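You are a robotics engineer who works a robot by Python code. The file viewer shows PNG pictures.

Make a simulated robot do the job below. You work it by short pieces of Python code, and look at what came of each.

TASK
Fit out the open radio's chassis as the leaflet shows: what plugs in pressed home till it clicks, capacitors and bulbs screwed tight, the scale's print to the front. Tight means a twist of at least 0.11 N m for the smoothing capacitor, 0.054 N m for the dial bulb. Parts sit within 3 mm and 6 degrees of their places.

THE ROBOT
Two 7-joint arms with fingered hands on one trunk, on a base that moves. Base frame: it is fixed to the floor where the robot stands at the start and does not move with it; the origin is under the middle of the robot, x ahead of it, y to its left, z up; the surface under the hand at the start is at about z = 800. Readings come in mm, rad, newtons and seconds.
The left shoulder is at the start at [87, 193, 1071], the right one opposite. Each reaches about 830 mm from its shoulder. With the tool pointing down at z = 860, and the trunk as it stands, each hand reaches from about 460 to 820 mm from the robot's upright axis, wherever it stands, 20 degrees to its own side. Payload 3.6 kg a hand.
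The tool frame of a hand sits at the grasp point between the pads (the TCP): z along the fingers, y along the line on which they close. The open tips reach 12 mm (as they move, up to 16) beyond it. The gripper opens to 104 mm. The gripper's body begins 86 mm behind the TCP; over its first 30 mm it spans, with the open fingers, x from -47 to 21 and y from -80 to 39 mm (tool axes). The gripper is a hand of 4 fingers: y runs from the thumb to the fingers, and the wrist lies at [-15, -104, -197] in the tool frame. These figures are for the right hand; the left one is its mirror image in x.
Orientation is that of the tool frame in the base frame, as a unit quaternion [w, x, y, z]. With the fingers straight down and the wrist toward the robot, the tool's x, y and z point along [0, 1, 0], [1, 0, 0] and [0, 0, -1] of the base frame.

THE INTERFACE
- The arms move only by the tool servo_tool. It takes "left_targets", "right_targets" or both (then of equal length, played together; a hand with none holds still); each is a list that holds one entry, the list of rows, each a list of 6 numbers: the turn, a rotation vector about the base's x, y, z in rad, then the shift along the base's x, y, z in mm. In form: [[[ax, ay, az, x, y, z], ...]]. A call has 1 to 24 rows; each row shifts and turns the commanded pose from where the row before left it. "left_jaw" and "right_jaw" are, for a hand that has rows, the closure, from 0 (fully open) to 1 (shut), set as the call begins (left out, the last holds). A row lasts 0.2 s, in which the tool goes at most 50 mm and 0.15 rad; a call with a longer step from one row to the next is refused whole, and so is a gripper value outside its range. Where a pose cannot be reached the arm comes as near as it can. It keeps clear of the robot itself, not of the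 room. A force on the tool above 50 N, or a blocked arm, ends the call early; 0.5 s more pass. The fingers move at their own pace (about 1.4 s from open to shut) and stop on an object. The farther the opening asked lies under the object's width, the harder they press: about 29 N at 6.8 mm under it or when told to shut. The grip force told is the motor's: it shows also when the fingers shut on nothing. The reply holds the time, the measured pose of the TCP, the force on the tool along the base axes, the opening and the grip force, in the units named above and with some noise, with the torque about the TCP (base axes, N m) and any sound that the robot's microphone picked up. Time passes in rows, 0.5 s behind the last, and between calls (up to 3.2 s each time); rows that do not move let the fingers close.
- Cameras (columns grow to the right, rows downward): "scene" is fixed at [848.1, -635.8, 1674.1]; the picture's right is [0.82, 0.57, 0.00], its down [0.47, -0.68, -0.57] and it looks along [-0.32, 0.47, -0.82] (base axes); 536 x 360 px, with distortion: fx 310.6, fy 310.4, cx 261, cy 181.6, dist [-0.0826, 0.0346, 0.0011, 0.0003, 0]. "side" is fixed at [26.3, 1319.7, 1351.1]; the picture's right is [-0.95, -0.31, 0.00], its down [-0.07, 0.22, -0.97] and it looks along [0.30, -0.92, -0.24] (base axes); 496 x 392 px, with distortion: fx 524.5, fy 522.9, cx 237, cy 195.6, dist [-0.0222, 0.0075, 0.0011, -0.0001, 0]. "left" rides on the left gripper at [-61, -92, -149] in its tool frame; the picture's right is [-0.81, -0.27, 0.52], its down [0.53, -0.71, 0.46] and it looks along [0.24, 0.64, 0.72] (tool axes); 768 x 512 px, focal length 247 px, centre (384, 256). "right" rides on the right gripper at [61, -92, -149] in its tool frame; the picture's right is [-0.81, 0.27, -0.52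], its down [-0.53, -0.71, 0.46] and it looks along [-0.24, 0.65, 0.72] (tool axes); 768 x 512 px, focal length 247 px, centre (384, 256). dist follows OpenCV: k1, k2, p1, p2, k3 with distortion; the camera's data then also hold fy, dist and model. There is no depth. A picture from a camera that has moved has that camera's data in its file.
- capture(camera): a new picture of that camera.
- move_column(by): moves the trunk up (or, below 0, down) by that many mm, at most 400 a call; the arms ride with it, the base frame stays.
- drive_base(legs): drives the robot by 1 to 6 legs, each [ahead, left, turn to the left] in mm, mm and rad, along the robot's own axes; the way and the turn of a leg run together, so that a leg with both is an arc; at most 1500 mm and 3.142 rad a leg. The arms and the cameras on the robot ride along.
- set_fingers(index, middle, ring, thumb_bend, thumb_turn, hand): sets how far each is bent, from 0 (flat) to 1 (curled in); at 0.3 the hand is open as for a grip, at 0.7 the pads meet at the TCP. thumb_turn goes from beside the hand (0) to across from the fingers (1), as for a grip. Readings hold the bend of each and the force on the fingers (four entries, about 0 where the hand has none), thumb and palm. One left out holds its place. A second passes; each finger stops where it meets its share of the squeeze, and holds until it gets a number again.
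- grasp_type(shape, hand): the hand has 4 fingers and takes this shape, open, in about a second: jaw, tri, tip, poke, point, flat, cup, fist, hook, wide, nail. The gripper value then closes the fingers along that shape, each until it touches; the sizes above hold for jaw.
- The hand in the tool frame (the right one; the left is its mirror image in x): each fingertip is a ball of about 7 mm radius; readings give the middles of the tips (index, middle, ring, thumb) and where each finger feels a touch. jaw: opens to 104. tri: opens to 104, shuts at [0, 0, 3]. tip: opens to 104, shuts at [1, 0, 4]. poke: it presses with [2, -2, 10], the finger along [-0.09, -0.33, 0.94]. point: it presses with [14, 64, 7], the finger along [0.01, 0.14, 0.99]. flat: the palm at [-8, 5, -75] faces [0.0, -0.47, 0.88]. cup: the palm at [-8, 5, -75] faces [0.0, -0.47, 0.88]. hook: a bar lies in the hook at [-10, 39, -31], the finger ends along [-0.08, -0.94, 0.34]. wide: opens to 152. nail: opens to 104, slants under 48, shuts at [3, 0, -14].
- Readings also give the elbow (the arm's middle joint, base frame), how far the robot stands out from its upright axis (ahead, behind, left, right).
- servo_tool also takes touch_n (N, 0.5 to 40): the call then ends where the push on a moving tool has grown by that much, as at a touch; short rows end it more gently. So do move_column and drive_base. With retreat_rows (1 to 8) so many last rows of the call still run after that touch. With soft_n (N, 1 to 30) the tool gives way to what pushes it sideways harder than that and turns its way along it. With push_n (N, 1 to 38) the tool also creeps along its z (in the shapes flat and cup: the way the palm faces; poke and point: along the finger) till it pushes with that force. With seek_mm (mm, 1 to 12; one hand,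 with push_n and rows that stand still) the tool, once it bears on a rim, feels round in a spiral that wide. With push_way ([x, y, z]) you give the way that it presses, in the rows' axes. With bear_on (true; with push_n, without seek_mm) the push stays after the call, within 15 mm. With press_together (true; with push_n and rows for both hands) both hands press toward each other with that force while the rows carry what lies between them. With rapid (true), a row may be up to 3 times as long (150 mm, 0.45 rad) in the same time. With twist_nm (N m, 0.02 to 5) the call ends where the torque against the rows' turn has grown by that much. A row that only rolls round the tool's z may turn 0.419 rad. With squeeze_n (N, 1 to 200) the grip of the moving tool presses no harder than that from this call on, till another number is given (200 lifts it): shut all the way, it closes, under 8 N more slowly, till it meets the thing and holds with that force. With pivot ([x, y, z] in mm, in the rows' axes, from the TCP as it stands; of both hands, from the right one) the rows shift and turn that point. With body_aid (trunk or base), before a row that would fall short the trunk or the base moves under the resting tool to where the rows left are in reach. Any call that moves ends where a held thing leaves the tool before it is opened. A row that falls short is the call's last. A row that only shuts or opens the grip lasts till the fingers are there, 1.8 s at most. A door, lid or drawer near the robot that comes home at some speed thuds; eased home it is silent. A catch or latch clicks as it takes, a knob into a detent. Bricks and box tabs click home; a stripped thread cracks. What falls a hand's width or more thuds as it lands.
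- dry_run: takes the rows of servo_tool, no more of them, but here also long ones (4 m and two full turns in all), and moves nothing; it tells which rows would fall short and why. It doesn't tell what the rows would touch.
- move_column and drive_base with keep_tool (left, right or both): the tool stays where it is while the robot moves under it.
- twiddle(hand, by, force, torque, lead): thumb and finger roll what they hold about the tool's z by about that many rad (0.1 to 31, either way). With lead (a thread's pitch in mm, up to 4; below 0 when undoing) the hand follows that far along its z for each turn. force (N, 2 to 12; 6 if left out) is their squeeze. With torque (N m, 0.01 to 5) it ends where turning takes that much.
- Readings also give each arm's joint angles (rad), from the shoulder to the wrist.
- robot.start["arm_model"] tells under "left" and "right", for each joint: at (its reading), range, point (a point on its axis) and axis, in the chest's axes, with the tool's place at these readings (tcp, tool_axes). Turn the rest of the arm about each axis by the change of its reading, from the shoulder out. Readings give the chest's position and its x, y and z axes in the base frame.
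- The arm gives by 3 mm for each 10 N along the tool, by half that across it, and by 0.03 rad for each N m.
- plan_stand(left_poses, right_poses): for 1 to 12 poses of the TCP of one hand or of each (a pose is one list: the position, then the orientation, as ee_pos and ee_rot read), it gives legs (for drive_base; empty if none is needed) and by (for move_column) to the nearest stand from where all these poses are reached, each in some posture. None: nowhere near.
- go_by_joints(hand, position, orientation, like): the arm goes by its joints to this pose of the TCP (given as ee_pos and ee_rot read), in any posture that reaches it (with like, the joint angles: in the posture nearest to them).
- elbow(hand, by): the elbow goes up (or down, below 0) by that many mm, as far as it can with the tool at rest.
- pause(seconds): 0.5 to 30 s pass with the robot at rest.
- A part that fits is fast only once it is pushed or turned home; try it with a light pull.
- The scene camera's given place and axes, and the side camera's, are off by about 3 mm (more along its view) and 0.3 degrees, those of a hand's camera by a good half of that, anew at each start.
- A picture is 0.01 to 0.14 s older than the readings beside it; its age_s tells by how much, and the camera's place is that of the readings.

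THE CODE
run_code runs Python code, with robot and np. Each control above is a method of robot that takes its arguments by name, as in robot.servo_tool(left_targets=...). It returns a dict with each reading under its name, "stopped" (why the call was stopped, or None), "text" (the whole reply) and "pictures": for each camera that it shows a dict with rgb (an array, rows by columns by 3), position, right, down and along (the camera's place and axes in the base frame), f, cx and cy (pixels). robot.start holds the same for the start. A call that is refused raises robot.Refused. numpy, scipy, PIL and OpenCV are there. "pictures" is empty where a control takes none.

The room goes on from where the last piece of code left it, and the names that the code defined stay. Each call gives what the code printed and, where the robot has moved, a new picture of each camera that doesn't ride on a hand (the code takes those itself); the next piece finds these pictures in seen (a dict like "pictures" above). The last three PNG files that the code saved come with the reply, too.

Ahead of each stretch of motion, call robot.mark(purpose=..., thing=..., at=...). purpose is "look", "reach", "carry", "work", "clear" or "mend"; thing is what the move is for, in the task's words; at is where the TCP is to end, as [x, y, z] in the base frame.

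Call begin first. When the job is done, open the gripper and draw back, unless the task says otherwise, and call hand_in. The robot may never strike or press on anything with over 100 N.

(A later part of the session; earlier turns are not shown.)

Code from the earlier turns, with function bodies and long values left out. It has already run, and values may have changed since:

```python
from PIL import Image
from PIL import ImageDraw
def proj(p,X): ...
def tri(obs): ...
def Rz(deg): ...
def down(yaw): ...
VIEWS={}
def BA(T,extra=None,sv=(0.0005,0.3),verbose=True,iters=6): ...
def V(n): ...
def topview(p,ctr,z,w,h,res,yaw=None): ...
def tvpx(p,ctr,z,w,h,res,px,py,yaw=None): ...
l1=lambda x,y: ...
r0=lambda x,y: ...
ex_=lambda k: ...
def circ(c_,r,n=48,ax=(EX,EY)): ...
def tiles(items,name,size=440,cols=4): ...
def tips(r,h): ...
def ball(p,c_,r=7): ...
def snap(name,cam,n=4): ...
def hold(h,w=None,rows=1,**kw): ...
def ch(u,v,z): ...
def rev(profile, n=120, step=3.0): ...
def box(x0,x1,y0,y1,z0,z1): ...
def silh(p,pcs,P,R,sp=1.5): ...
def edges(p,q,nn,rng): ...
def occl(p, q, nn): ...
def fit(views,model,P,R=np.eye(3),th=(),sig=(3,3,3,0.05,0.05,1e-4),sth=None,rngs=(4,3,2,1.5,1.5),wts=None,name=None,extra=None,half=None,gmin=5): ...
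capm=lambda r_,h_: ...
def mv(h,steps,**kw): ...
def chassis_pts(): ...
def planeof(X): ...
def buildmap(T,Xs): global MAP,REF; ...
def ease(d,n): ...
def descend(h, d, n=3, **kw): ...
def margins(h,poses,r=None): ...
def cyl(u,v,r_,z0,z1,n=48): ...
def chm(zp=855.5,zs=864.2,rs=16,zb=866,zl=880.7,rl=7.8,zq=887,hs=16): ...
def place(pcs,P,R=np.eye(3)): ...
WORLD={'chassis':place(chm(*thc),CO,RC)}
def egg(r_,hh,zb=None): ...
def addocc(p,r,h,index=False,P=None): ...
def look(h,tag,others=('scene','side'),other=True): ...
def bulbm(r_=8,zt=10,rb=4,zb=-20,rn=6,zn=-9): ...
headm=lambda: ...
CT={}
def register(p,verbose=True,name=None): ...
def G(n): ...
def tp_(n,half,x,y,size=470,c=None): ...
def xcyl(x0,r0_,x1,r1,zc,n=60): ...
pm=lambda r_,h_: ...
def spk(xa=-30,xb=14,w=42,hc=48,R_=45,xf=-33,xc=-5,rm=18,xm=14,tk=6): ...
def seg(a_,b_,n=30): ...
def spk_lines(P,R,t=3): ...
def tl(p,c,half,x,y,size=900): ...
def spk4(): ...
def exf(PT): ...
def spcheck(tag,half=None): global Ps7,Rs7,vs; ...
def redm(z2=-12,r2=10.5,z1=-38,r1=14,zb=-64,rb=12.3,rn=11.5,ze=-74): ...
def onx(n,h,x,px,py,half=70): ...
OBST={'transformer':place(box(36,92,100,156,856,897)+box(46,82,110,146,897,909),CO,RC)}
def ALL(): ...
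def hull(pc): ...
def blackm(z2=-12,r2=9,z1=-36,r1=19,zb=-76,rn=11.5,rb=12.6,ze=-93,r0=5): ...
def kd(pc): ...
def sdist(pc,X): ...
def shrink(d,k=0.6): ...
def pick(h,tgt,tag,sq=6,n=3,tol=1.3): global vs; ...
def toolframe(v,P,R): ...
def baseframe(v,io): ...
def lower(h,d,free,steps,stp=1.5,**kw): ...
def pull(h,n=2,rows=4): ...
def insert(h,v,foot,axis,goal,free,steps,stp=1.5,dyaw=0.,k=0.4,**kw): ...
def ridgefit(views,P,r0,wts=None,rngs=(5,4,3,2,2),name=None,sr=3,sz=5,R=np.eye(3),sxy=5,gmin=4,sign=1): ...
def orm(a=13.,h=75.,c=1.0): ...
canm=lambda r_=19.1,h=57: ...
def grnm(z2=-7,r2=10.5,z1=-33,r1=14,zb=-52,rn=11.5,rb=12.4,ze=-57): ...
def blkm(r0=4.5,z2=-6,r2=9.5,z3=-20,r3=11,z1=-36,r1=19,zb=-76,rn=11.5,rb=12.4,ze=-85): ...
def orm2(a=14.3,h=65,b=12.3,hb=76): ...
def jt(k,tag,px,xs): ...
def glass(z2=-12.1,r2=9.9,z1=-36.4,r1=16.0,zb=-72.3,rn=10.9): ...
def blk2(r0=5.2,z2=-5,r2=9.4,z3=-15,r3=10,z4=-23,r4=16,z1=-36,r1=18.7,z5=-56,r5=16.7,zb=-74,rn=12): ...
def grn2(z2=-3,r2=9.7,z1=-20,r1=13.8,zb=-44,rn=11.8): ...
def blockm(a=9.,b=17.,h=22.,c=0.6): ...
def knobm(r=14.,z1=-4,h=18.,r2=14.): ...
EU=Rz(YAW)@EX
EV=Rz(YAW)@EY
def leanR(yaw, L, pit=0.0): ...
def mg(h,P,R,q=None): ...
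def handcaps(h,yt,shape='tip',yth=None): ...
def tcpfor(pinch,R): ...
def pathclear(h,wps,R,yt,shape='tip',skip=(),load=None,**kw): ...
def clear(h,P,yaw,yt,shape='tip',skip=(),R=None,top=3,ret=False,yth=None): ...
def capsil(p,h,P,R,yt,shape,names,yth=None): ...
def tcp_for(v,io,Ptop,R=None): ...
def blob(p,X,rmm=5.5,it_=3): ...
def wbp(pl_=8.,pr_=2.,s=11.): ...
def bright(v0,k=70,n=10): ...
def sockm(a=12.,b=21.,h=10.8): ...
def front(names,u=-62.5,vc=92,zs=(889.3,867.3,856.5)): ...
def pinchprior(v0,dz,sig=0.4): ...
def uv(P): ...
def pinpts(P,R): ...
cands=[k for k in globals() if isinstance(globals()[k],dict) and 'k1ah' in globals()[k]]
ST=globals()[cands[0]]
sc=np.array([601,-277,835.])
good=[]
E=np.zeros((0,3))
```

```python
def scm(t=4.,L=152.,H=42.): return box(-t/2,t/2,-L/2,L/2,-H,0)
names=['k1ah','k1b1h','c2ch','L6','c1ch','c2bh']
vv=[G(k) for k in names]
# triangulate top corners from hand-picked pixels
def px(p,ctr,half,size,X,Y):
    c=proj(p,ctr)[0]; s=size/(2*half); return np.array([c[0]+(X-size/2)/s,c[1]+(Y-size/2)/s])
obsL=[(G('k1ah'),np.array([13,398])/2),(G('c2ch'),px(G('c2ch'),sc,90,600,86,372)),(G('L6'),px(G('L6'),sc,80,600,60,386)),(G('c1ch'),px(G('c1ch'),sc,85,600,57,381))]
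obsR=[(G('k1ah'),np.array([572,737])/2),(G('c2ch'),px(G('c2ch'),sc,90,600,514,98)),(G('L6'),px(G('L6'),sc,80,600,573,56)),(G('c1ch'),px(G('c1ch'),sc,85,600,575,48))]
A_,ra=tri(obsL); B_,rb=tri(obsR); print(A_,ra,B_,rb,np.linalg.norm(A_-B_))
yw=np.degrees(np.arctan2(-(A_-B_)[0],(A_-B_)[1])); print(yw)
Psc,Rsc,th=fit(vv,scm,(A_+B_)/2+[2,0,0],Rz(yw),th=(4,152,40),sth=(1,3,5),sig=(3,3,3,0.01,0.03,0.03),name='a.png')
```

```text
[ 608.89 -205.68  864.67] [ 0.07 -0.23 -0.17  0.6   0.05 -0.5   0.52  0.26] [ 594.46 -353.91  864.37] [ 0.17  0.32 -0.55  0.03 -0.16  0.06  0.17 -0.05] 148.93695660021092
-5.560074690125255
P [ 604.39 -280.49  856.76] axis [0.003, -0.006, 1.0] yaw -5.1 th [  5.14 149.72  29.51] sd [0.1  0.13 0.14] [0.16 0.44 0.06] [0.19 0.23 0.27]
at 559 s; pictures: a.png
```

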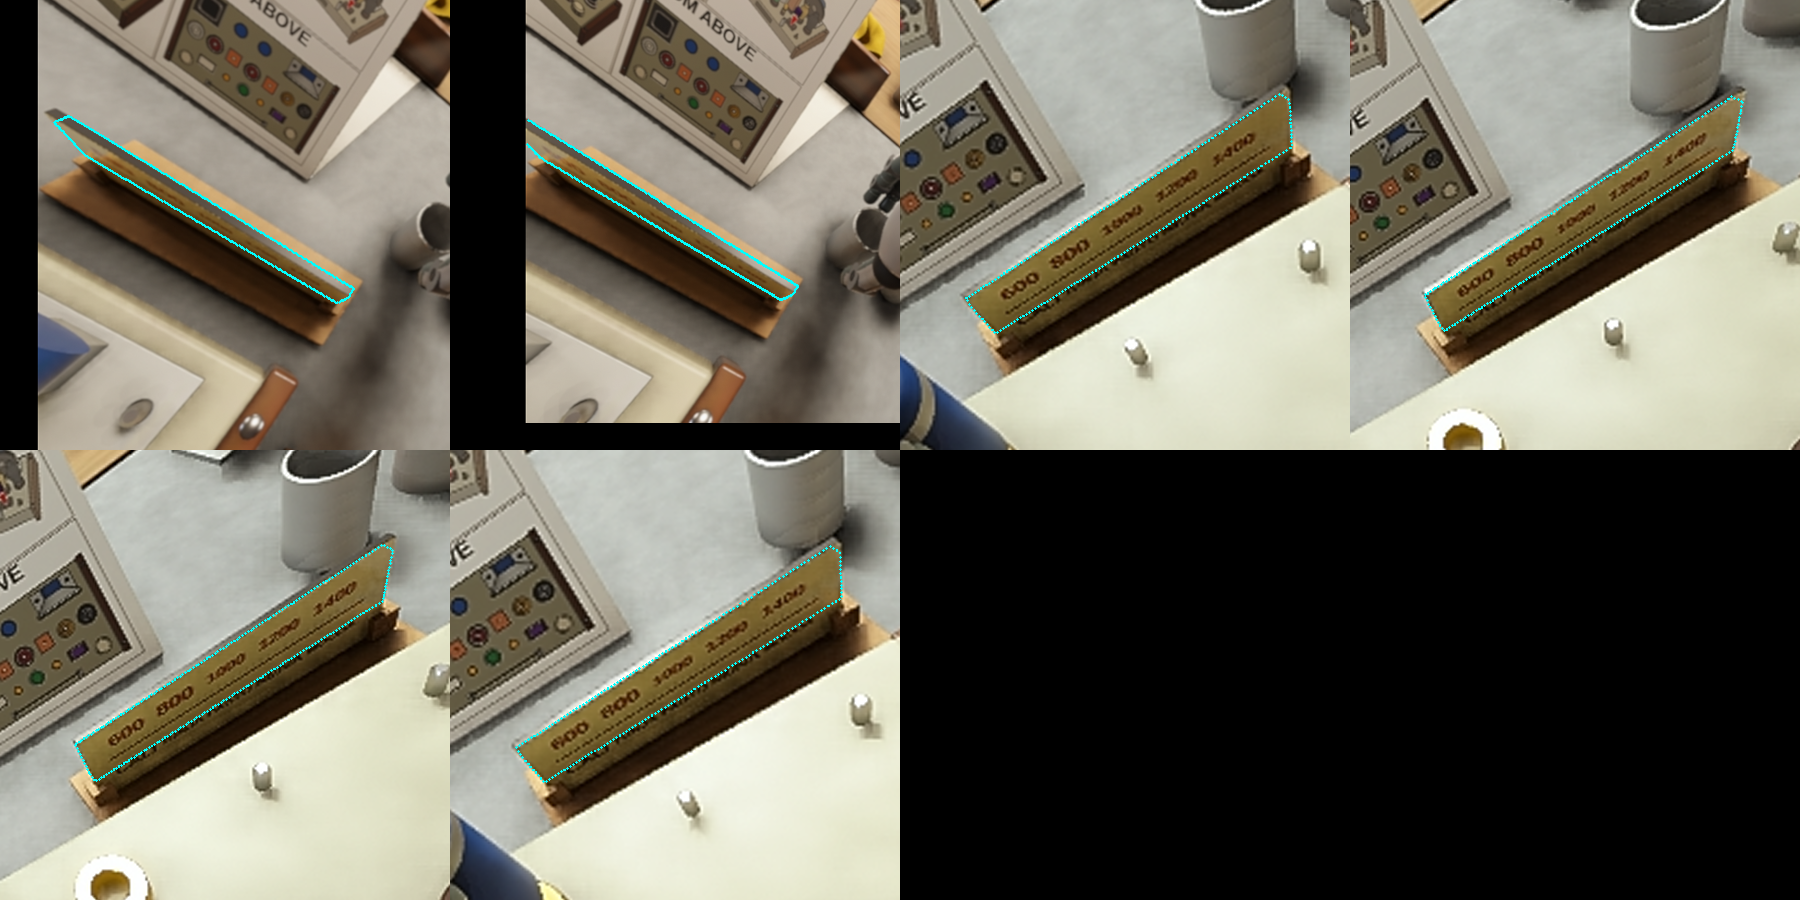

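```python
Psc,Rsc,th=fit(vv,scm,(A_+B_)/2+[2,0,0],Rz(yw),th=(4,149.5,54),sth=(0.5,1,2),sig=(0.7,0.7,0.4,0.005,0.02,0.01),rngs=(2,1.5,1.5))
def outl(pcs,P,R,n=25):
    c=np.vstack(pcs); o=[]
    for i in range(8):
        for j in range(i+1,8):
            if (np.abs(c[i]-c[j])>1e-6).sum()==1:
                m=max(3,int(np.linalg.norm(c[i]-c[j])/3)); o+=[c[i]+(c[j]-c[i])*t for t in np.linspace(0,1,m)]
    return P+np.array(o)@R.T
X=outl(scm(*th),Psc,Rsc)
tiles([(G('k1ah'),Psc+[0,0,-20],165,X),(G('L6'),Psc+[0,0,-25],75,X),(G('c2ch'),Psc+[0,0,-25],80,X),(G('k2ah'),Psc+[0,-60,-25],100,X)],'a.png',800,2)
```

```text
P [ 603.48 -280.06  864.05] axis [0.006, -0.001, 1.0] yaw -5.3 th [  3.53 149.44  54.75] sd [0.07 0.12 0.14] [0.14 0.16 0.04] [0.14 0.19 0.23]
at 559 s; pictures: a.png
```

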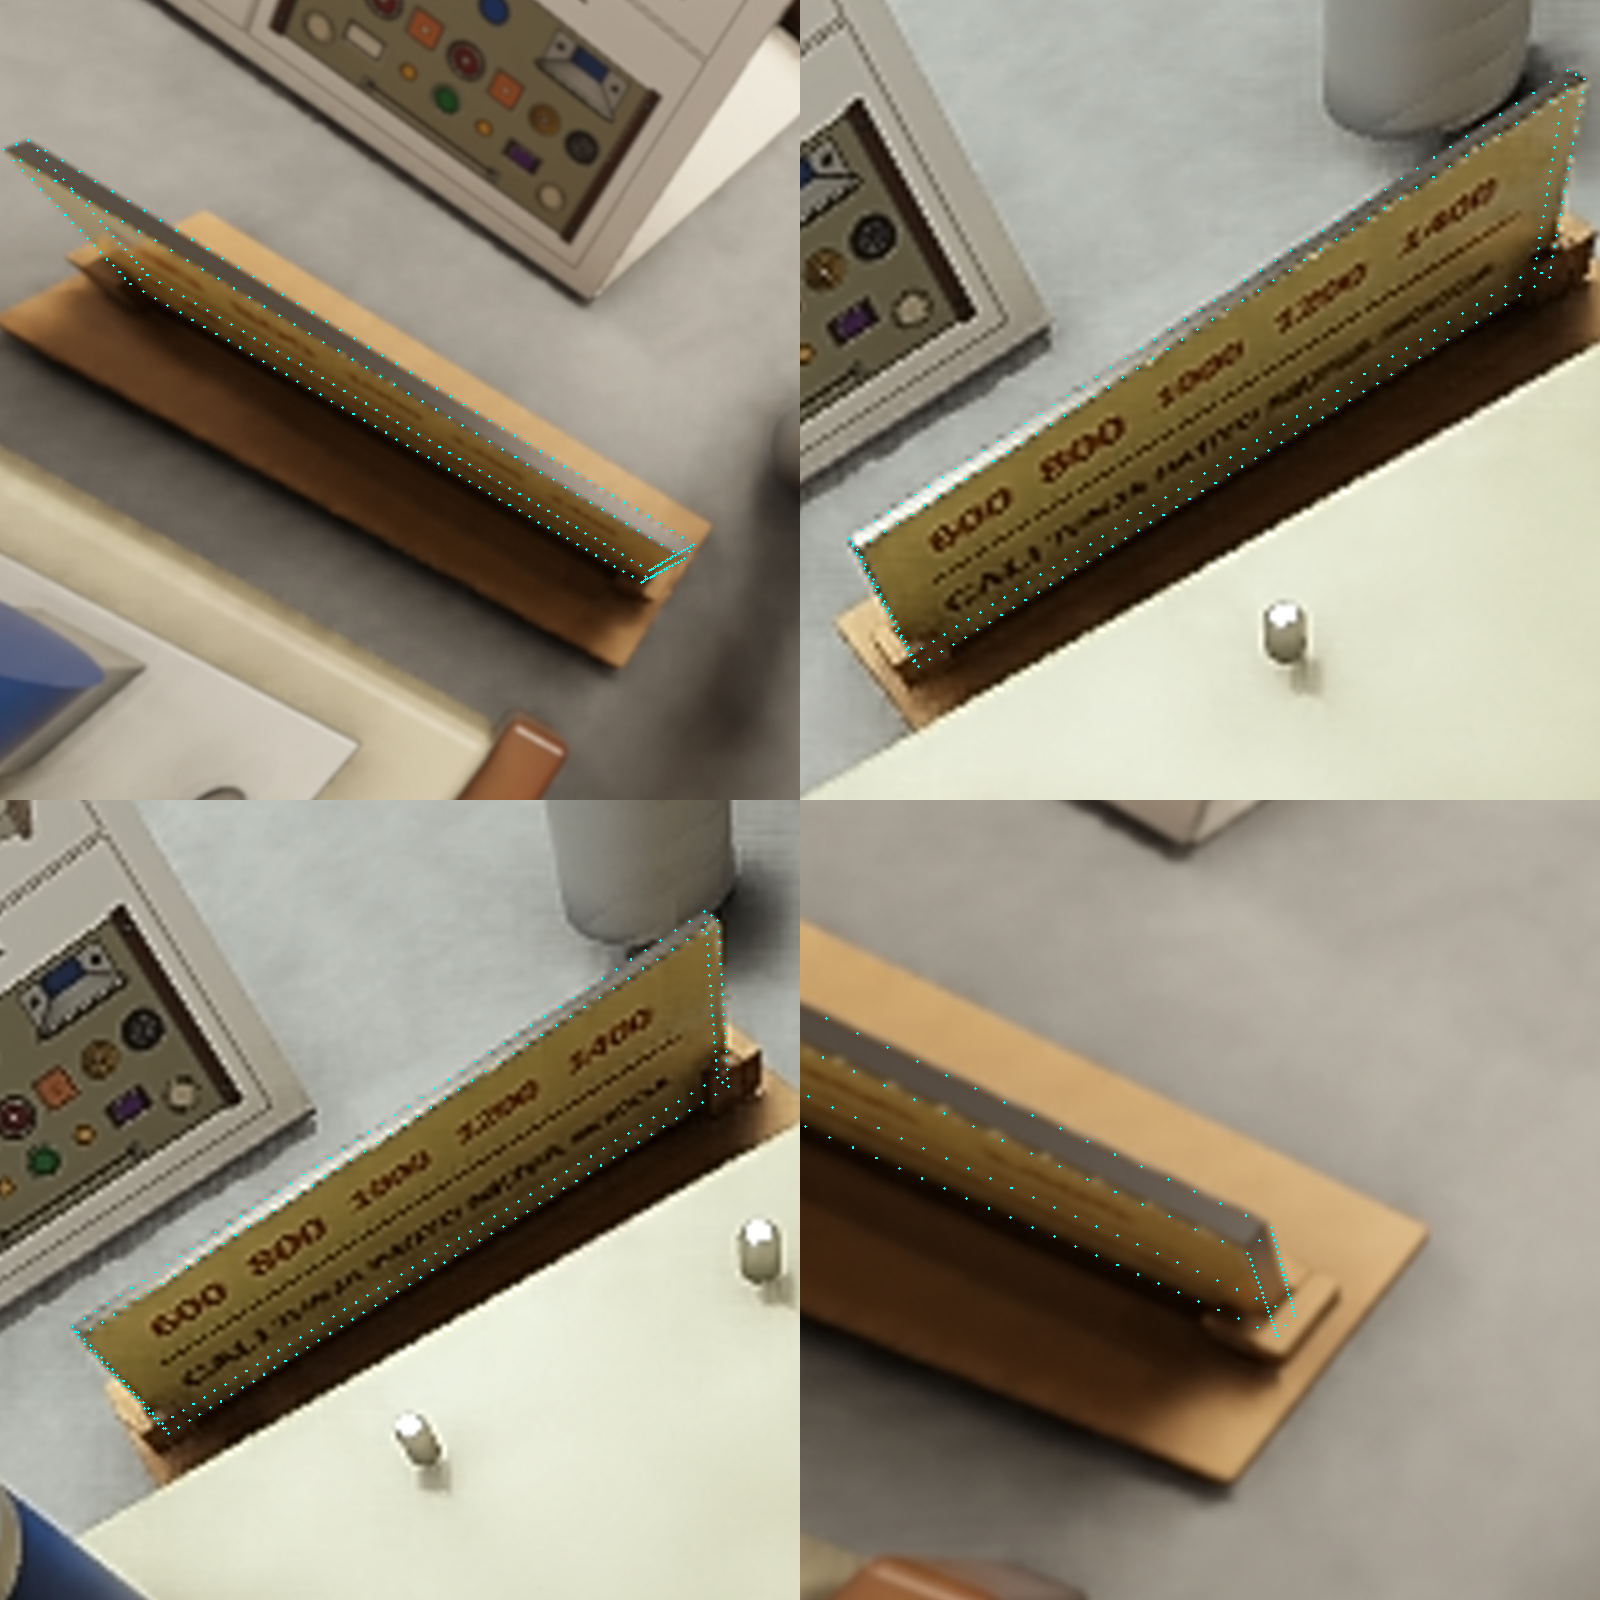

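```python
for s in(1,-1):
    c=ch(-92,75*s,887); L=[]
    for k in VIEWS:
        try:
            p=G(k)
            if p['cam'] not in('left','right'): continue
            q=proj(p,c)[0]; d=c-p['position']
            if d@p['along']>50 and 0<q[0]<768 and 0<q[1]<512:
                q1=proj(p,c+EU)[0]-q; q2=proj(p,c+EV)[0]-q
                L.append((round(abs(q1[0]*q2[1]-q1[1]*q2[0]),2),k,p['cam'][0]))
        except Exception as e: pass
    L.sort(reverse=True); print(L[:40])
```

```text
[(np.float64(3.94), 'k1fh', 'r'), (np.float64(3.89), 'k1eh', 'r'), (np.float64(3.87), 'r2dh', 'l'), (np.float64(3.69), 'g1dh', 'l'), (np.float64(3.66), 'g1eh', 'l'), (np.float64(3.51), 'c3dh', 'l'), (np.float64(3.49), 'spgo', 'l'), (np.float64(3.49), 'spfo', 'l'), (np.float64(3.49), 'speo', 'l'), (np.float64(3.49), 'spao', 'l'), (np.float64(3.49), 'spL2', 'l'), (np.float64(3.48), 'spjo', 'l'), (np.float64(3.48), 'spio', 'l'), (np.float64(3.45), 'spho', 'l'), (np.float64(3.42), 'c3eh', 'l'), (np.float64(3.36), 'k1dh', 'r'), (np.float64(3.34), 'r1ch', 'l'), (np.float64(3.24), 'r2ch', 'l'), (np.float64(3.07), 'g1ch', 'l'), (np.float64(2.91), 'c3ch', 'l'), (np.float64(2.89), 'L0', 'l'), (np.float64(2.75), 'o2dh', 'l'), (np.float64(2.51), 'b2gh', 'r'), (np.float64(2.46), 'o2ch', 'l'), (np.float64(2.4), 'b2fh', 'r'), (np.float64(2.33), 'b2eh', 'r'), (np.float64(2.29), 'b1gh', 'r'), (np.float64(2.26), 'b1fh', 'r'), (np.float64(2.26), 'b1eh', 'r'), (np.float64(2.21), 'b2dh', 'r'), (np.float64(2.09), 'r1b1h', 'l'), (np.float64(2.08), 'r1b2h', 'l'), (np.float64(2.07), 'b1dh', 'r'), (np.float64(1.97), 'k2eh', 'r'), (np.float64(1.95), 'o1dh', 'l'), (np.float64(1.88), 'k1ch', 'r'), (np.float64(1.82), 'r1ah', 'l'), (np.float64(1.72), 'k2dh', 'r'), (np.float64(1.63), 'o1ch', 'l'), (np.float64(1.6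), 'y1b2h', 'l')]
[(np.float64(6.62), 'k2eh', 'r'), (np.float64(6.43), 'r2ch', 'l'), (np.float64(6.3), 'c2dh', 'l'), (np.float64(5.62), 'o2dh', 'l'), (np.float64(5.16), 'k2dh', 'r'), (np.float64(4.97), 'o2ch', 'l'), (np.float64(3.78), 'o1dh', 'l'), (np.float64(3.47), 'y1fh', 'l'), (np.float64(3.43), 'r1dh', 'l'), (np.float64(3.4), 'r1eh', 'l'), (np.float64(3.22), 'y1eh', 'l'), (np.float64(3.18), 'k3eh', 'l'), (np.float64(3.13), 'y1dh', 'l'), (np.float64(2.96), 'o1ch', 'l'), (np.float64(2.84), 'y1ch', 'l'), (np.float64(2.83), 'k3dh', 'l'), (np.float64(2.81), 'r1ch', 'l'), (np.float64(2.79), 'b1bh', 'r'), (np.float64(2.72), 'k3ch', 'l'), (np.float64(2.68), 'b1ch', 'r'), (np.float64(2.65), 'k2ch', 'r'), (np.float64(2.57), 'b2ah', 'r'), (np.float64(2.25), 'b1ah', 'r'), (np.float64(2.23), 'b2gh', 'r'), (np.float64(2.14), 'b2fh', 'r'), (np.float64(2.08), 'b2eh', 'r'), (np.float64(1.93), 'b1gh', 'r'), (np.float64(1.89), 'b1fh', 'r'), (np.float64(1.89), 'b1eh', 'r'), (np.float64(1.83), 'b2dh', 'r'), (np.float64(1.75), 'L1', 'l'), (np.float64(1.74), 'b1dh', 'r'), (np.float64(1.59), 'p2ah', 'l'), (np.float64(1.48), 'p3ah', 'l'), (np.float64(1.42), 'p6ah', 'l'), (np.float64(1.41), 'k2eo', 'l'), (np.float64(1.41), 'k2do', 'l'), (np.float64(1.41), 'k2co', 'l'), (np.float64(1.41), 'k1pl', 'l'), (np.float64(1.41), 'k1eo', 'l')]
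at 559 s; pictures: none, as the robot has not moved
```

```python
def grid(im,res,w,step=5):
    im=Image.fromarray(im); d=ImageDraw.Draw(im); n=im.size[0]
    for k in np.arange(-w/2,w/2+1,1):
        x=n/2+k/res; L=14 if k%5==0 else 6
        d.line([x,0,x,L],fill=(0,255,255)); d.line([0,x,L,x],fill=(0,255,255)); d.line([x,n-L,x,n],fill=(0,255,255)); d.line([n-L,x,n,x],fill=(0,255,255))
    for a in np.arange(-10,11,5):
        for b in np.arange(-10,11,5): d.ellipse([n/2+a/res-1.5,n/2+b/res-1.5,n/2+a/res+1.5,n/2+b/res+1.5],fill=(255,0,0))
    return np.array(im)
rowsI=[]
for s,ks in((1,['r2dh','g1dh','c3dh','spL2','k1fh','L0']),(-1,['r2ch','c2dh','o2dh','k2eh','p2ah','k3eh'])):
    ims=[grid(topview(G(k),ch(-92,75*s,887),887,24,24,0.06),0.06,24) for k in ks]
    rowsI+=[np.hstack(ims[:3]),np.hstack(ims[3:])]
Image.fromarray(np.vstack(rowsI)).save('a.png')
```

```text
at 559 s; pictures: a.png
```

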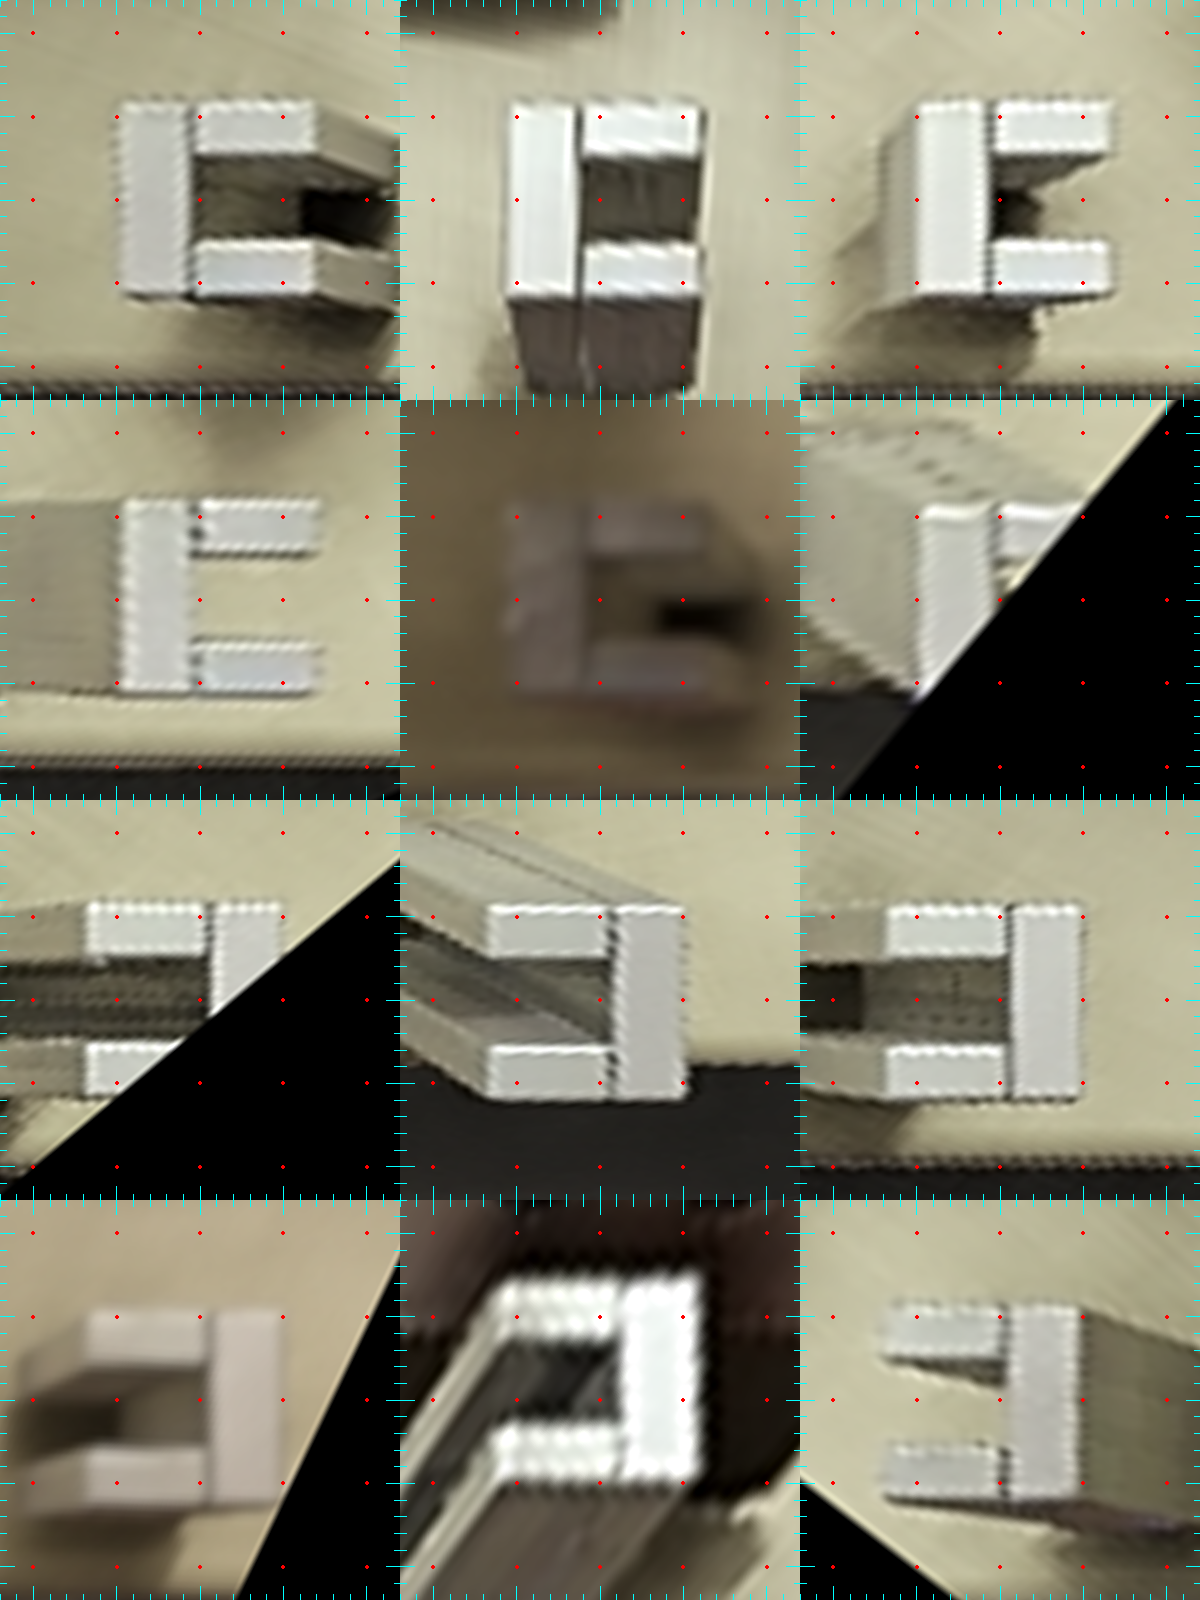

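```python
SC=scm(4,150,56); Psc=np.array([603.6,-280.1,864.3]); Rsc=Rz(-5.3)
def fullclear(h,P,R,yt,shape,skip=(),top=3):
    pts,rad,nm=handcaps(h,yt,shape); s=1 if h=='right' else -1
    a_=np.array([-s*12,-15,-105.]); b_=np.array([-s*15,-104,-197.])
    ex=[a_+(b_-a_)*t for t in np.linspace(0,1,6)]; er=list(np.linspace(36,50,6))
    pts=np.vstack([pts,[[s*61,-92,-149]],ex]); rad=np.r_[rad,28,er]; nm=nm+['cam']+['wrist']*6
    X=np.array(P)+pts@R.T; o=[]
    for k,pcs in ALL().items():
        if k in skip: continue
        pcs=[pc for pc in pcs if np.linalg.norm(pc-P,axis=1).min()<300]
        if not pcs: continue
        dm=np.min([sdist(pc,X)-rad for pc in pcs],0); o.append((round(float(dm.min()),1),k,nm[dm.argmin()]))
    o.sort(); return o[:top]
for k in('spk','cap1','cap2','grnP'):
    A=np.vstack(WORLD[k]); U=np.array([uv(a) for a in A]); print(k,U.min(0),U.max(0),A[:,2].max())
for L in(0,6,12):
  for dv in(0,-10,10,20):
    R1=Rz(-5.3)@Rz(7)@leanR(-7,L); R2=leanR(-7,L)
    pin1=Psc+Rsc@[0,dv,-10]; pin2=ch(-92,dv,912.5-10)
    T1=pin1-R1@[0,0,3.5]; T2=pin2-R2@[0,0,3.5]
    print(L,dv,'pick',fullclear('right',T1,R1,17,'tri',('scale',),2),' place',fullclear('right',T2,R2,9,'tri',('scale',),1),fullclear('right',T2,R2,13,'tri',('scale',),2))
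```

```text
spk [  40.24 -149.79] [ 87.26 -57.91] 954.6447577155182
cap1 [47.4 41.4] [76.6 70.6] 942.5
cap2 [ 47.4 -16.6] [76.6 12.6] 942.5
grnP [-65.68 -13.68] [-38.32  13.68] 919.5
0 0 pick [(-8.4, 'spk', 'thumb'), (3.5, 'body', 'thumb')]  place [(-3.4, 'grnP', 'middle')] [(-4.9, 'grnP', 'middle'), (26.4, 'bulb2', 'middle')]
0 -10 pick [(-7.9, 'spk', 'thumb'), (3.7, 'body', 'thumb')]  place [(-0.8, 'grnP', 'index')] [(-2.9, 'grnP', 'index'), (18.2, 'bulb2', 'middle')]
0 10 pick [(-7.6, 'spk', 'thumb'), (3.2, 'body', 'thumb')]  place [(-5.8, 'grnP', 'middle')] [(-7.7, 'grnP', 'middle'), (19.7, 'bulb1', 'index')]
0 20 pick [(-4.5, 'spk', 'thumb'), (3.0, 'body', 'thumb')]  place [(-1.9, 'grnP', 'middle')] [(-3.1, 'grnP', 'middle'), (13.1, 'bulb1', 'index')]
6 0 pick [(-17.2, 'spk', 'thumb'), (1.1, 'body', 'thumb')]  place [(-0.9, 'grnP', 'middle')] [(-2.4, 'grnP', 'middle'), (27.9, 'bulb2', 'middle')]
6 -10 pick [(-16.8, 'spk', 'thumb'), (1.4, 'body', 'thumb')]  place [(1.9, 'grnP', 'index')] [(-0.4, 'grnP', 'index'), (20.1, 'bulb2', 'middle')]
6 10 pick [(-15.9, 'spk', 'thumb'), (0.9, 'body', 'thumb')]  place [(-2.9, 'grnP', 'middle')] [(-4.8, 'grnP', 'middle'), (21.2, 'bulb1', 'index')]
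6 20 pick [(-10.9, 'spk', 'thumb'), (0.8, 'body', 'thumb')]  place [(0.7, 'grnP', 'middle')] [(-0.9, 'grnP', 'middle'), (15.2, 'bulb1', 'index')]
12 0 pick [(-24.6, 'spk', 'thumb'), (-1.5, 'body', 'thumb')]  place [(1.8, 'grnP', 'middle')] [(-0.1, 'grnP', 'middle'), (29.3, 'bulb2', 'middle')]
12 -10 pick [(-24.3, 'spk', 'thumb'), (-1.3, 'body', 'thumb')]  place [(4.3, 'grnP', 'index')] [(1.9, 'grnP', 'index'), (21.8, 'bulb2', 'middle')]
12 10 pick [(-22.4, 'spk', 'thumb'), (-1.6, 'body', 'thumb')]  place [(-0.1, 'grnP', 'middle')] [(-2.1, 'grnP', 'middle'), (22.6, 'bulb1', 'index')]
12 20 pick [(-13.9, 'spk', 'thumb'), (-1.8, 'body', 'thumb')]  place [(3.3, 'grnP', 'middle')] [(1.5, 'grnP', 'middle'), (16.8, 'bulb1', 'index')]
at 559 s; pictures: none, as the robot has not moved
```

```python
import itertools,time
keys=['spk','cap1','cap2','grnP','bulb1','bulb2','chassis','body','wbP','pbP','can1','can2','orR','orL','yelP','blkP','red1','red2']
AA=ALL()
def handpts(h,yt,shape):
    pts,rad,nm=handcaps(h,yt,shape); s=1 if h=='right' else -1
    a_=np.array([-s*12,-15,-105.]); b_=np.array([-s*15,-104,-197.])
    ex=[a_+(b_-a_)*t for t in np.linspace(0,1,6)]; er=list(np.linspace(36,50,6))
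    return np.vstack([pts,[[s*61,-92,-149]],ex]),np.r_[rad,28,er],nm+['cam']+['wrist']*6
from scipy.spatial import ConvexHull
EQ={k:[ConvexHull(pc,qhull_options='QJ').equations for pc in AA[k]] for k in keys}
def fc(hp,P,R,ks):
    pts,rad,nm=hp; X=P+pts@R.T; best=(99,'','')
    for k in ks:
        for e in EQ[k]:
            d=(X@e[:,:3].T+e[:,3]).max(1)-rad; i=d.argmin()
            if d[i]<best[0]: best=(round(float(d[i]),1),k,nm[i])
    return best
k1=['spk','cap1','cap2','body','blkP','yelP','orR','red1','red2']; k2=['grnP','bulb1','bulb2','wbP','pbP','can1','can2','orL','orR']
res=[]; t0=time.time()
for h in('right','left'):
  for shape in('tip','tri'):
    h1=handpts(h,16,shape); h2=handpts(h,13,shape)
    for pit in(-45,-30,-15,0,15,30,45):
      for dv in(-30,-20,-10,0,10,20,30):
        bb=None
        for L in(-12,-6,0,6,12):
            R2=leanR(-7,L,pit); R1=Rz(1.7)@R2
            T1=Psc+Rsc@[0,dv,-10]-R1@[0,0,3.5]; T2=ch(-92,dv,902.5)-R2@[0,0,3.5]
            a=fc(h1,T1,R1,k1); b=fc(h2,T2,R2,k2); m=min(a[0],b[0])
            if bb is None or m>bb[0]: bb=(m,h,shape,pit,dv,L,a,b)
        res.append(bb)
print(time.time()-t0)
for h in('right','left'):
  for shape in('tip','tri'):
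    print(h,shape)
    for pit in(-45,-30,-15,0,15,30,45):
        print(' pit',pit,['%5.1f(%d)'%(r_[0],r_[5]) for r_ in res if r_[1]==h and r_[2]==shape and r_[3]==pit])
```

```text
3.667463541030884
right tip
 pit -45 [' -5.2(0)', ' -5.7(6)', ' -6.3(6)', ' -6.4(6)', ' -8.6(0)', ' -9.5(0)', '-10.9(-6)']
 pit -30 [' -4.9(0)', ' -5.5(0)', ' -6.6(0)', ' -7.0(0)', ' -7.3(-6)', ' -7.1(-6)', ' -7.9(-6)']
 pit -15 [' -5.3(-12)', ' -5.5(0)', ' -6.5(-6)', ' -7.1(-6)', ' -6.5(-6)', ' -5.7(-6)', ' -5.3(-12)']
 pit 0 [' -5.4(-12)', ' -5.9(-6)', ' -6.8(-6)', ' -7.0(-6)', ' -6.7(-6)', ' -5.9(-12)', ' -5.4(-12)']
 pit 15 [' -5.6(-6)', ' -6.7(-6)', ' -7.5(-6)', ' -7.4(-6)', ' -5.9(0)', ' -5.3(0)', ' -5.2(-6)']
 pit 30 [' -6.9(-12)', ' -7.5(-6)', ' -8.0(-6)', ' -7.0(0)', ' -6.9(-12)', ' -6.2(-12)', ' -5.1(-12)']
 pit 45 ['-14.3(0)', '-17.7(0)', '-17.7(0)', '-20.0(0)', '-20.6(0)', '-15.0(-12)', ' -5.7(-12)']
right tri
 pit -45 [' -5.6(0)', ' -5.8(6)', ' -6.3(6)', ' -6.4(6)', ' -8.4(0)', '-11.6(-12)', '-10.1(-12)']
 pit -30 [' -5.2(6)', ' -5.9(0)', ' -6.0(0)', ' -6.9(-6)', ' -9.3(0)', '-11.6(0)', ' -7.9(-6)']
 pit -15 [' -5.0(0)', ' -6.0(0)', ' -6.9(-6)', ' -7.3(-6)', '-10.9(0)', ' -8.7(-6)', ' -6.9(-12)']
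 pit 0 [' -5.8(-12)', ' -6.5(-6)', ' -6.8(-6)', ' -7.4(-6)', '-10.3(-6)', ' -7.0(-6)', ' -5.9(-6)']
 pit 15 [' -5.9(-6)', ' -6.8(-6)', ' -7.5(-6)', ' -8.4(-6)', ' -7.0(0)', ' -6.2(0)', ' -5.1(0)']
 pit 30 [' -7.1(-6)', ' -9.0(-6)', ' -7.5(-6)', ' -7.0(0)', ' -7.3(-6)', ' -6.8(-12)', ' -6.2(-12)']
 pit 45 ['-14.3(0)', '-17.7(0)', '-17.7(0)', '-20.0(0)', '-20.6(0)', '-15.0(-12)', ' -5.9(-12)']
left tip
 pit -45 [' -5.1(6)', ' -5.1(6)', ' -6.0(-6)', ' -6.5(0)', ' -7.3(0)', ' -8.1(0)', ' -7.5(-6)']
 pit -30 [' -5.1(-12)', ' -5.6(-6)', ' -6.0(0)', ' -6.5(0)', ' -8.0(-6)', ' -7.5(-6)', ' -6.5(-6)']
 pit -15 [' -5.1(-6)', ' -5.3(0)', ' -6.5(-6)', ' -7.4(-6)', ' -7.5(-6)', ' -6.7(-6)', ' -5.6(-6)']
 pit 0 [' -5.4(-12)', ' -5.9(-12)', ' -6.7(-6)', ' -7.0(-6)', ' -6.8(-6)', ' -5.9(-6)', ' -5.4(-12)']
 pit 15 [' -5.3(-12)', ' -5.7(-6)', ' -6.5(-6)', ' -7.1(-6)', ' -5.8(0)', ' -5.5(0)', ' -5.3(-12)']
 pit 30 [' -7.9(-6)', ' -7.1(-6)', ' -7.2(-6)', ' -7.1(-6)', ' -6.8(-12)', ' -6.6(-12)', ' -5.4(-12)']
 pit 45 ['-19.1(-12)', '-17.5(-12)', '-13.2(-12)', '-14.4(-12)', '-18.9(-12)', '-19.1(-12)', '-19.1(-12)']
left tri
 pit -45 [' -5.1(6)', ' -5.5(0)', ' -6.3(0)', ' -7.1(0)', ' -7.0(0)', ' -8.1(0)', '-10.3(-6)']
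 pit -30 [' -5.2(6)', ' -5.6(0)', ' -6.5(0)', ' -6.9(0)', ' -7.5(-6)', ' -9.0(-6)', ' -7.1(-6)']
 pit -15 [' -5.1(0)', ' -6.2(0)', ' -7.2(0)', ' -8.4(-6)', ' -7.5(-6)', ' -6.8(-6)', ' -5.9(-6)']
 pit 0 [' -5.9(-6)', ' -7.0(-6)', '-10.3(-6)', ' -7.4(-6)', ' -6.8(-6)', ' -6.5(-6)', ' -5.8(-12)']
 pit 15 [' -6.9(-12)', ' -8.7(-6)', '-10.5(0)', ' -7.3(-6)', ' -6.4(0)', ' -6.0(0)', ' -5.2(-6)']
 pit 30 [' -7.9(-6)', '-10.8(0)', '-10.6(0)', ' -6.9(-6)', ' -6.7(-6)', ' -6.2(-12)', ' -5.8(-12)']
 pit 45 ['-19.1(-12)', '-17.5(-12)', '-13.2(-12)', '-14.4(-12)', '-18.9(-12)', '-19.1(-12)', '-19.1(-12)']
at 559 s; pictures: none, as the robot has not moved
```

```python
print([ (k,[ (np.array([uv(a) for a in pc]).min(0).round().tolist(),np.array([uv(a) for a in pc]).max(0).round().tolist(),round(pc[:,2].min()),round(pc[:,2].max())) for pc in AA[k]]) for k in('spk','body')])
print([r_ for r_ in res if r_[3]==0 and r_[4]==30])
```

```text
[('spk', [([40.0, -146.0], [87.0, -62.0], 856, 860), ([41.0, -150.0], [43.0, -58.0], 863, 955), ([43.0, -150.0], [48.0, -58.0], 863, 955), ([48.0, -150.0], [70.0, -58.0], 863, 955), ([70.0, -123.0], [87.0, -85.0], 890, 928)]), ('body', [([-104.0, -166.0], [104.0, 166.0], 800, 856), ([-109.0, -179.0], [109.0, 179.0], 800, 850)])]
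[(-5.4, 'right', 'tip', 0, 30, -12, (2.4, 'body', 'thumb'), (-5.4, 'grnP', 'index')), (-5.9, 'right', 'tri', 0, 30, -6, (-1.8, 'spk', 'wrist'), (-5.9, 'grnP', 'middle')), (-5.4, 'left', 'tip', 0, 30, -12, (2.4, 'body', 'thumb'), (-5.4, 'grnP', 'index')), (-5.8, 'left', 'tri', 0, 30, -12, (2.4, 'body', 'thumb'), (-5.8, 'grnP', 'index'))]
at 559 s; pictures: none, as the robot has not moved
```

```python
from scipy.spatial import cKDTree
TR={k:cKDTree(np.vstack([kd(pc)[0].data for pc in AA[k]])) for k in keys}
def fc(hp,P,R,ks):
    pts,rad,nm=hp; X=P+pts@R.T; best=(99,'','')
    for k in ks:
        d=TR[k].query(X,distance_upper_bound=80)[0]-rad; i=d.argmin()
        if d[i]<best[0]: best=(round(float(d[i]),1),k,nm[i])
    return best
k1=['spk','cap1','cap2','body']; k2=['grnP','bulb1','bulb2','wbP','pbP']
res=[]; t0=time.time()
for h in('right','left'):
  for shape in('tip','tri'):
    h1=handpts(h,15,shape); h2=handpts(h,12,shape)
    for pit in(-45,-30,-15,0,15,30):
      for dv in(-30,-20,-10,0,10,20,30):
        bb=None
        for L in(-12,-6,0,6,12):
            R2=leanR(-7,L,pit); R1=Rz(1.7)@R2
            T1=Psc+Rsc@[0,dv,-8]-R1@[0,0,3.5]; T2=ch(-92,dv,904.5)-R2@[0,0,3.5]
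            a=fc(h1,T1,R1,k1); b=fc(h2,T2,R2,k2); m=min(a[0],b[0])
            if bb is None or m>bb[0]: bb=(m,h,shape,pit,dv,L,a,b)
        res.append(bb)
print(time.time()-t0)
for h in('right','left'):
  for shape in('tip','tri'):
    print(h,shape,'dv -30..30')
    for pit in(-45,-30,-15,0,15,30):
        print(' pit',pit,['%5.1f(%d)'%(r_[0],r_[5]) for r_ in res if r_[1]==h and r_[2]==shape and r_[3]==pit])
```

```text
3.8394320011138916
right tip dv -30..30
 pit -45 ['  6.8(-6)', '  5.7(-6)', '  4.0(0)', '  1.4(6)', ' -3.8(6)', ' -4.0(0)', ' -8.2(0)']
 pit -30 ['  7.9(-6)', '  7.9(-12)', '  4.5(0)', ' -1.0(0)', ' -5.1(-6)', ' -2.7(-6)', ' -3.5(-6)']
 pit -15 ['  8.7(-12)', '  7.9(-6)', '  0.2(-6)', ' -4.7(-6)', ' -3.3(-6)', '  0.4(-6)', '  1.0(-6)']
 pit 0 ['  9.3(-12)', '  2.7(-6)', ' -2.2(-6)', ' -4.7(-6)', ' -1.0(-6)', '  3.5(-6)', '  7.5(-12)']
 pit 15 ['  5.9(-12)', '  0.4(-6)', ' -4.3(-6)', ' -4.5(-6)', '  1.1(-6)', '  6.9(-6)', '  7.8(-12)']
 pit 30 ['  0.0(-12)', ' -5.1(-6)', ' -6.1(-6)', ' -2.0(0)', '  2.0(6)', '  1.0(-12)', '  1.0(-12)']
right tri dv -30..30
 pit -45 ['  1.8(6)', '  1.7(6)', '  3.5(0)', '  1.4(6)', ' -4.6(6)', ' -7.4(-12)', ' -7.8(-6)']
 pit -30 ['  3.4(6)', '  5.7(0)', '  1.5(0)', ' -1.3(0)', ' -7.2(0)', ' -7.4(-6)', ' -5.7(-6)']
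 pit -15 ['  5.7(0)', '  2.9(0)', ' -2.6(-6)', ' -4.4(-6)', ' -7.6(-12)', ' -7.1(-6)', ' -0.3(-6)']
 pit 0 ['  5.4(-6)', ' -0.5(-6)', ' -4.3(-6)', ' -6.0(-6)', ' -6.6(0)', ' -3.5(0)', '  4.6(-6)']
 pit 15 ['  0.7(-6)', ' -4.1(-6)', ' -5.3(-6)', ' -5.2(0)', ' -4.4(0)', '  3.0(6)', '  6.3(-6)']
 pit 30 [' -5.0(-12)', ' -7.5(-6)', ' -5.6(-6)', ' -2.4(6)', '  0.6(6)', '  0.1(-12)', '  1.0(-12)']
left tip dv -30..30
 pit -45 ['  5.8(-6)', '  6.6(-6)', '  4.0(0)', '  1.4(6)', ' -3.8(6)', ' -5.2(0)', ' -4.7(-6)']
 pit -30 ['  7.9(-6)', '  8.0(-12)', '  4.5(0)', ' -0.9(0)', ' -5.4(0)', ' -3.6(-6)', ' -0.0(-12)']
 pit -15 ['  8.2(-12)', '  7.9(-6)', '  1.1(-6)', ' -4.4(-6)', ' -4.3(-6)', '  0.4(-6)', '  5.9(-12)']
 pit 0 ['  7.5(-12)', '  3.2(-12)', ' -1.0(-6)', ' -4.7(-6)', ' -2.2(-6)', '  3.5(-6)', '  7.9(-12)']
 pit 15 ['  0.7(-6)', '  0.4(-6)', ' -3.3(-6)', ' -4.7(-6)', '  0.2(-6)', '  6.9(-6)', '  7.8(-12)']
 pit 30 [' -3.6(-6)', ' -2.7(-6)', ' -3.7(0)', ' -4.0(-6)', '  1.6(-6)', '  7.7(-12)', '  7.1(-12)']
left tri dv -30..30
 pit -45 ['  4.3(0)', '  4.1(0)', '  1.5(6)', ' -1.1(12)', ' -3.5(0)', ' -6.5(0)', ' -8.0(-12)']
 pit -30 ['  5.9(0)', '  4.9(0)', '  0.6(6)', ' -4.7(0)', ' -5.4(0)', ' -7.4(-6)', ' -3.4(-6)']
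 pit -15 ['  6.6(0)', '  1.7(0)', ' -4.4(0)', ' -6.1(0)', ' -5.3(-6)', ' -4.1(-6)', '  1.0(-6)']
 pit 0 ['  4.6(-6)', ' -4.3(-6)', ' -7.1(0)', ' -6.0(-6)', ' -4.3(-6)', ' -0.5(-6)', '  5.3(-6)']
 pit 15 [' -0.3(-6)', ' -7.1(-6)', ' -7.6(0)', ' -4.4(-6)', ' -0.3(0)', '  4.7(0)', '  5.2(0)']
 pit 30 [' -5.6(-6)', ' -7.5(-12)', ' -7.2(0)', ' -3.8(-6)', ' -0.7(-6)', '  2.0(-12)', '  0.3(-6)']
at 559 s; pictures: none, as the robot has not moved
```

```python
h1=handpts('right',15,'tri'); h2=handpts('right',12,'tri'); o=[]
for pit in(-20,-15,-10,-5,0):
  for dv in(-36,-33,-30,-27,-24):
    for L in(-9,-6,-3,0,3):
        R2=leanR(-7,L,pit); R1=Rz(1.7)@R2
        T1=Psc+Rsc@[0,dv,-9]-R1@[0,0,3.5]; T2=ch(-92,dv,903.5)-R2@[0,0,3.5]
        a=fc(h1,T1,R1,k1); b=fc(h2,T2,R2,k2); o.append((min(a[0],b[0]),pit,dv,L,a,b))
o.sort(reverse=True)
for x in o[:10]: print(x)
def camview(h,P,R):
    C=(R@CT[h][1].T)  # camera axes as columns
    pos=P-C@CT[h][0]
    return dict(position=pos,right=C[:,0],down=C[:,1],along=C[:,2],f=247.,cx=384.,cy=256.,cam=h,rgb=np.zeros((512,768,3),np.uint8))
for (u_,v_,z_,yw,L) in[(-94,276,950,-35,0),(0,270,890,-35,0),(0,260,900,-50,0),(-20,240,890,-60,0),(-40,225,890,-70,0),(10,265,900,-35,15)]:
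    p=camview('left',ch(u_,v_,z_),leanR(yw,L)); out=[]
    for c in(ch(-92,75,887),ch(-92,-75,887),ch(-72,136,873),ch(-72,-136,873)):
        q=proj(p,c)[0]; out.append((q.round().tolist(),round(float(np.linalg.norm(proj(p,c+EU)[0]-q)),2)))
    print((u_,v_,z_,yw,L),'cam',uv(p['position']).round(),p['position'][2].round(),out)
```

```text
(6.3, -5, -36, 0, (6.3, 'body', 'thumb'), (6.3, 'bulb2', 'middle'))
(5.9, -10, -30, 0, (6.1, 'body', 'thumb'), (5.9, 'bulb2', 'middle'))
(5.8, -15, -24, 0, (5.8, 'spk', 'thumb'), (6.6, 'bulb2', 'middle'))
(5.7, -10, -36, 0, (6.2, 'body', 'thumb'), (5.7, 'bulb2', 'middle'))
(5.6, -15, -27, 0, (5.9, 'body', 'thumb'), (5.6, 'bulb2', 'middle'))
(5.5, -10, -33, 0, (6.2, 'body', 'thumb'), (5.5, 'bulb2', 'middle'))
(5.5, -20, -24, 0, (5.6, 'body', 'thumb'), (5.5, 'bulb2', 'middle'))
(5.4, -15, -24, -3, (6.7, 'body', 'thumb'), (5.4, 'bulb2', 'middle'))
(5.3, 0, -36, -3, (5.7, 'spk', 'thumb'), (5.3, 'bulb2', 'middle'))
(5.2, -5, -30, -3, (5.5, 'spk', 'thumb'), (5.2, 'bulb2', 'middle'))
(-94, 276, 950, -35, 0) cam [-203.  265.] 1099.0 [([535.0, 156.0], 1.05), ([611.0, 46.0], 1.2), ([487.0, 208.0], 0.88), ([615.0, 24.0], 1.1)]
(0, 270, 890, -35, 0) cam [-109.  259.] 1039.0 [([697.0, 102.0], 2.65), ([814.0, -82.0], 3.08), ([596.0, 196.0], 1.93), ([786.0, -97.0], 2.5)]
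(0, 260, 900, -50, 0) cam [-108.  278.] 1049.0 [([593.0, 110.0], 1.78), ([624.0, -12.0], 1.65), ([542.0, 190.0], 1.52), ([604.0, -20.0], 1.36)]
(-20, 240, 890, -60, 0) cam [-124.  276.] 1039.0 [([513.0, 121.0], 1.41), ([524.0, 21.0], 1.21), ([483.0, 195.0], 1.29), ([509.0, 16.0], 1.01)]
(-40, 225, 890, -70, 0) cam [-136.  279.] 1039.0 [([456.0, 143.0], 1.16), ([454.0, 59.0], 0.95), ([439.0, 210.0], 1.12), ([442.0, 55.0], 0.8)]
(10, 265, 900, -35, 15) cam [-134.  254.] 1016.0 [([737.0, 77.0], 3.54), ([867.0, -132.0], 4.44), ([624.0, 195.0], 2.3), ([833.0, -132.0], 3.47)]
at 559 s; pictures: none, as the robot has not moved
```

```python
for (u_,v_,z_,yw,L) in[(5,250,930,-42,0),(5,245,920,-48,0),(0,235,910,-52,0),(0,250,940,-35,0),(-5,230,900,-55,-10),(-15,250,920,-45,-12)]:
    Rr=leanR(yw,L); p=camview('left',ch(u_,v_,z_),Rr); out=[]
    for c in(ch(-92,75,887),ch(-92,-75,887),ch(-72,136,873),ch(-72,-136,873)):
        q=proj(p,c)[0]; out.append((q.round().tolist(),round(float(np.linalg.norm(proj(p,c+EU)[0]-q)),2)))
    hl=handpts('left',22,'tip'); XL=ch(u_,v_,z_)+hl[0]@Rr.T; ds=[]
    for yr in(-7,10,25):
        hr=handpts('right',26,'tri'); XR=ch(-72,136,880)+hr[0]@down(yr).T
        ds.append(round(float((np.linalg.norm(XL[:,None]-XR[None],axis=2)-hl[1][:,None]-hr[1][None]).min())))
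    print((u_,v_,z_,yw,L),'cam',uv(p['position']).round(),p['position'][2].round(),out,ds)
RS2=leanR(-7,0,-10); RS1=Rz(1.7)@RS2; DV=-30
TS1=Psc+Rsc@[0,DV,-9]-RS1@[0,0,3.5]; TS2=ch(-92,DV,903.5)-RS2@[0,0,3.5]; print(TS1,TS2)
mg('right',TS1,RS1); mg('right',TS2,RS2); mg('right',TS2+[0,0,110],RS2)
```

```text
(5, 250, 930, -42, 0) cam [-105.  252.] 1079.0 [([633.0, 163.0], 1.88), ([694.0, 21.0], 1.9), ([568.0, 237.0], 1.56), ([675.0, 1.0], 1.59)] [39, 67, 80]
(5, 245, 920, -48, 0) cam [-104.  259.] 1069.0 [([604.0, 148.0], 1.77), ([641.0, 19.0], 1.66), ([551.0, 225.0], 1.51), ([622.0, 5.0], 1.38)] [39, 68, 72]
(0, 235, 910, -52, 0) cam [-108.  256.] 1059.0 [([576.0, 144.0], 1.68), ([602.0, 22.0], 1.51), ([531.0, 222.0], 1.47), ([583.0, 10.0], 1.26)] [31, 58, 57]
(0, 250, 940, -35, 0) cam [-109.  239.] 1089.0 [([655.0, 188.0], 1.97), ([752.0, 32.0], 2.2), ([575.0, 257.0], 1.56), ([738.0, 5.0], 1.87)] [35, 60, 82]
(-5, 230, 900, -55, -10) cam [-84. 257.] 1065.0 [([550.0, 153.0], 1.46), ([569.0, 39.0], 1.24), ([508.0, 224.0], 1.35), ([550.0, 25.0], 1.05)] [50, 56, 48]
(-15, 250, 920, -45, -12) cam [-91. 258.] 1089.0 [([572.0, 163.0], 1.41), ([621.0, 41.0], 1.33), ([519.0, 226.0], 1.26), ([607.0, 20.0], 1.14)] [56, 72, 68]
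[ 600.77 -310.58  858.75] [ 384.68 -184.24  906.95]
at 559 s; pictures: none, as the robot has not moved
```

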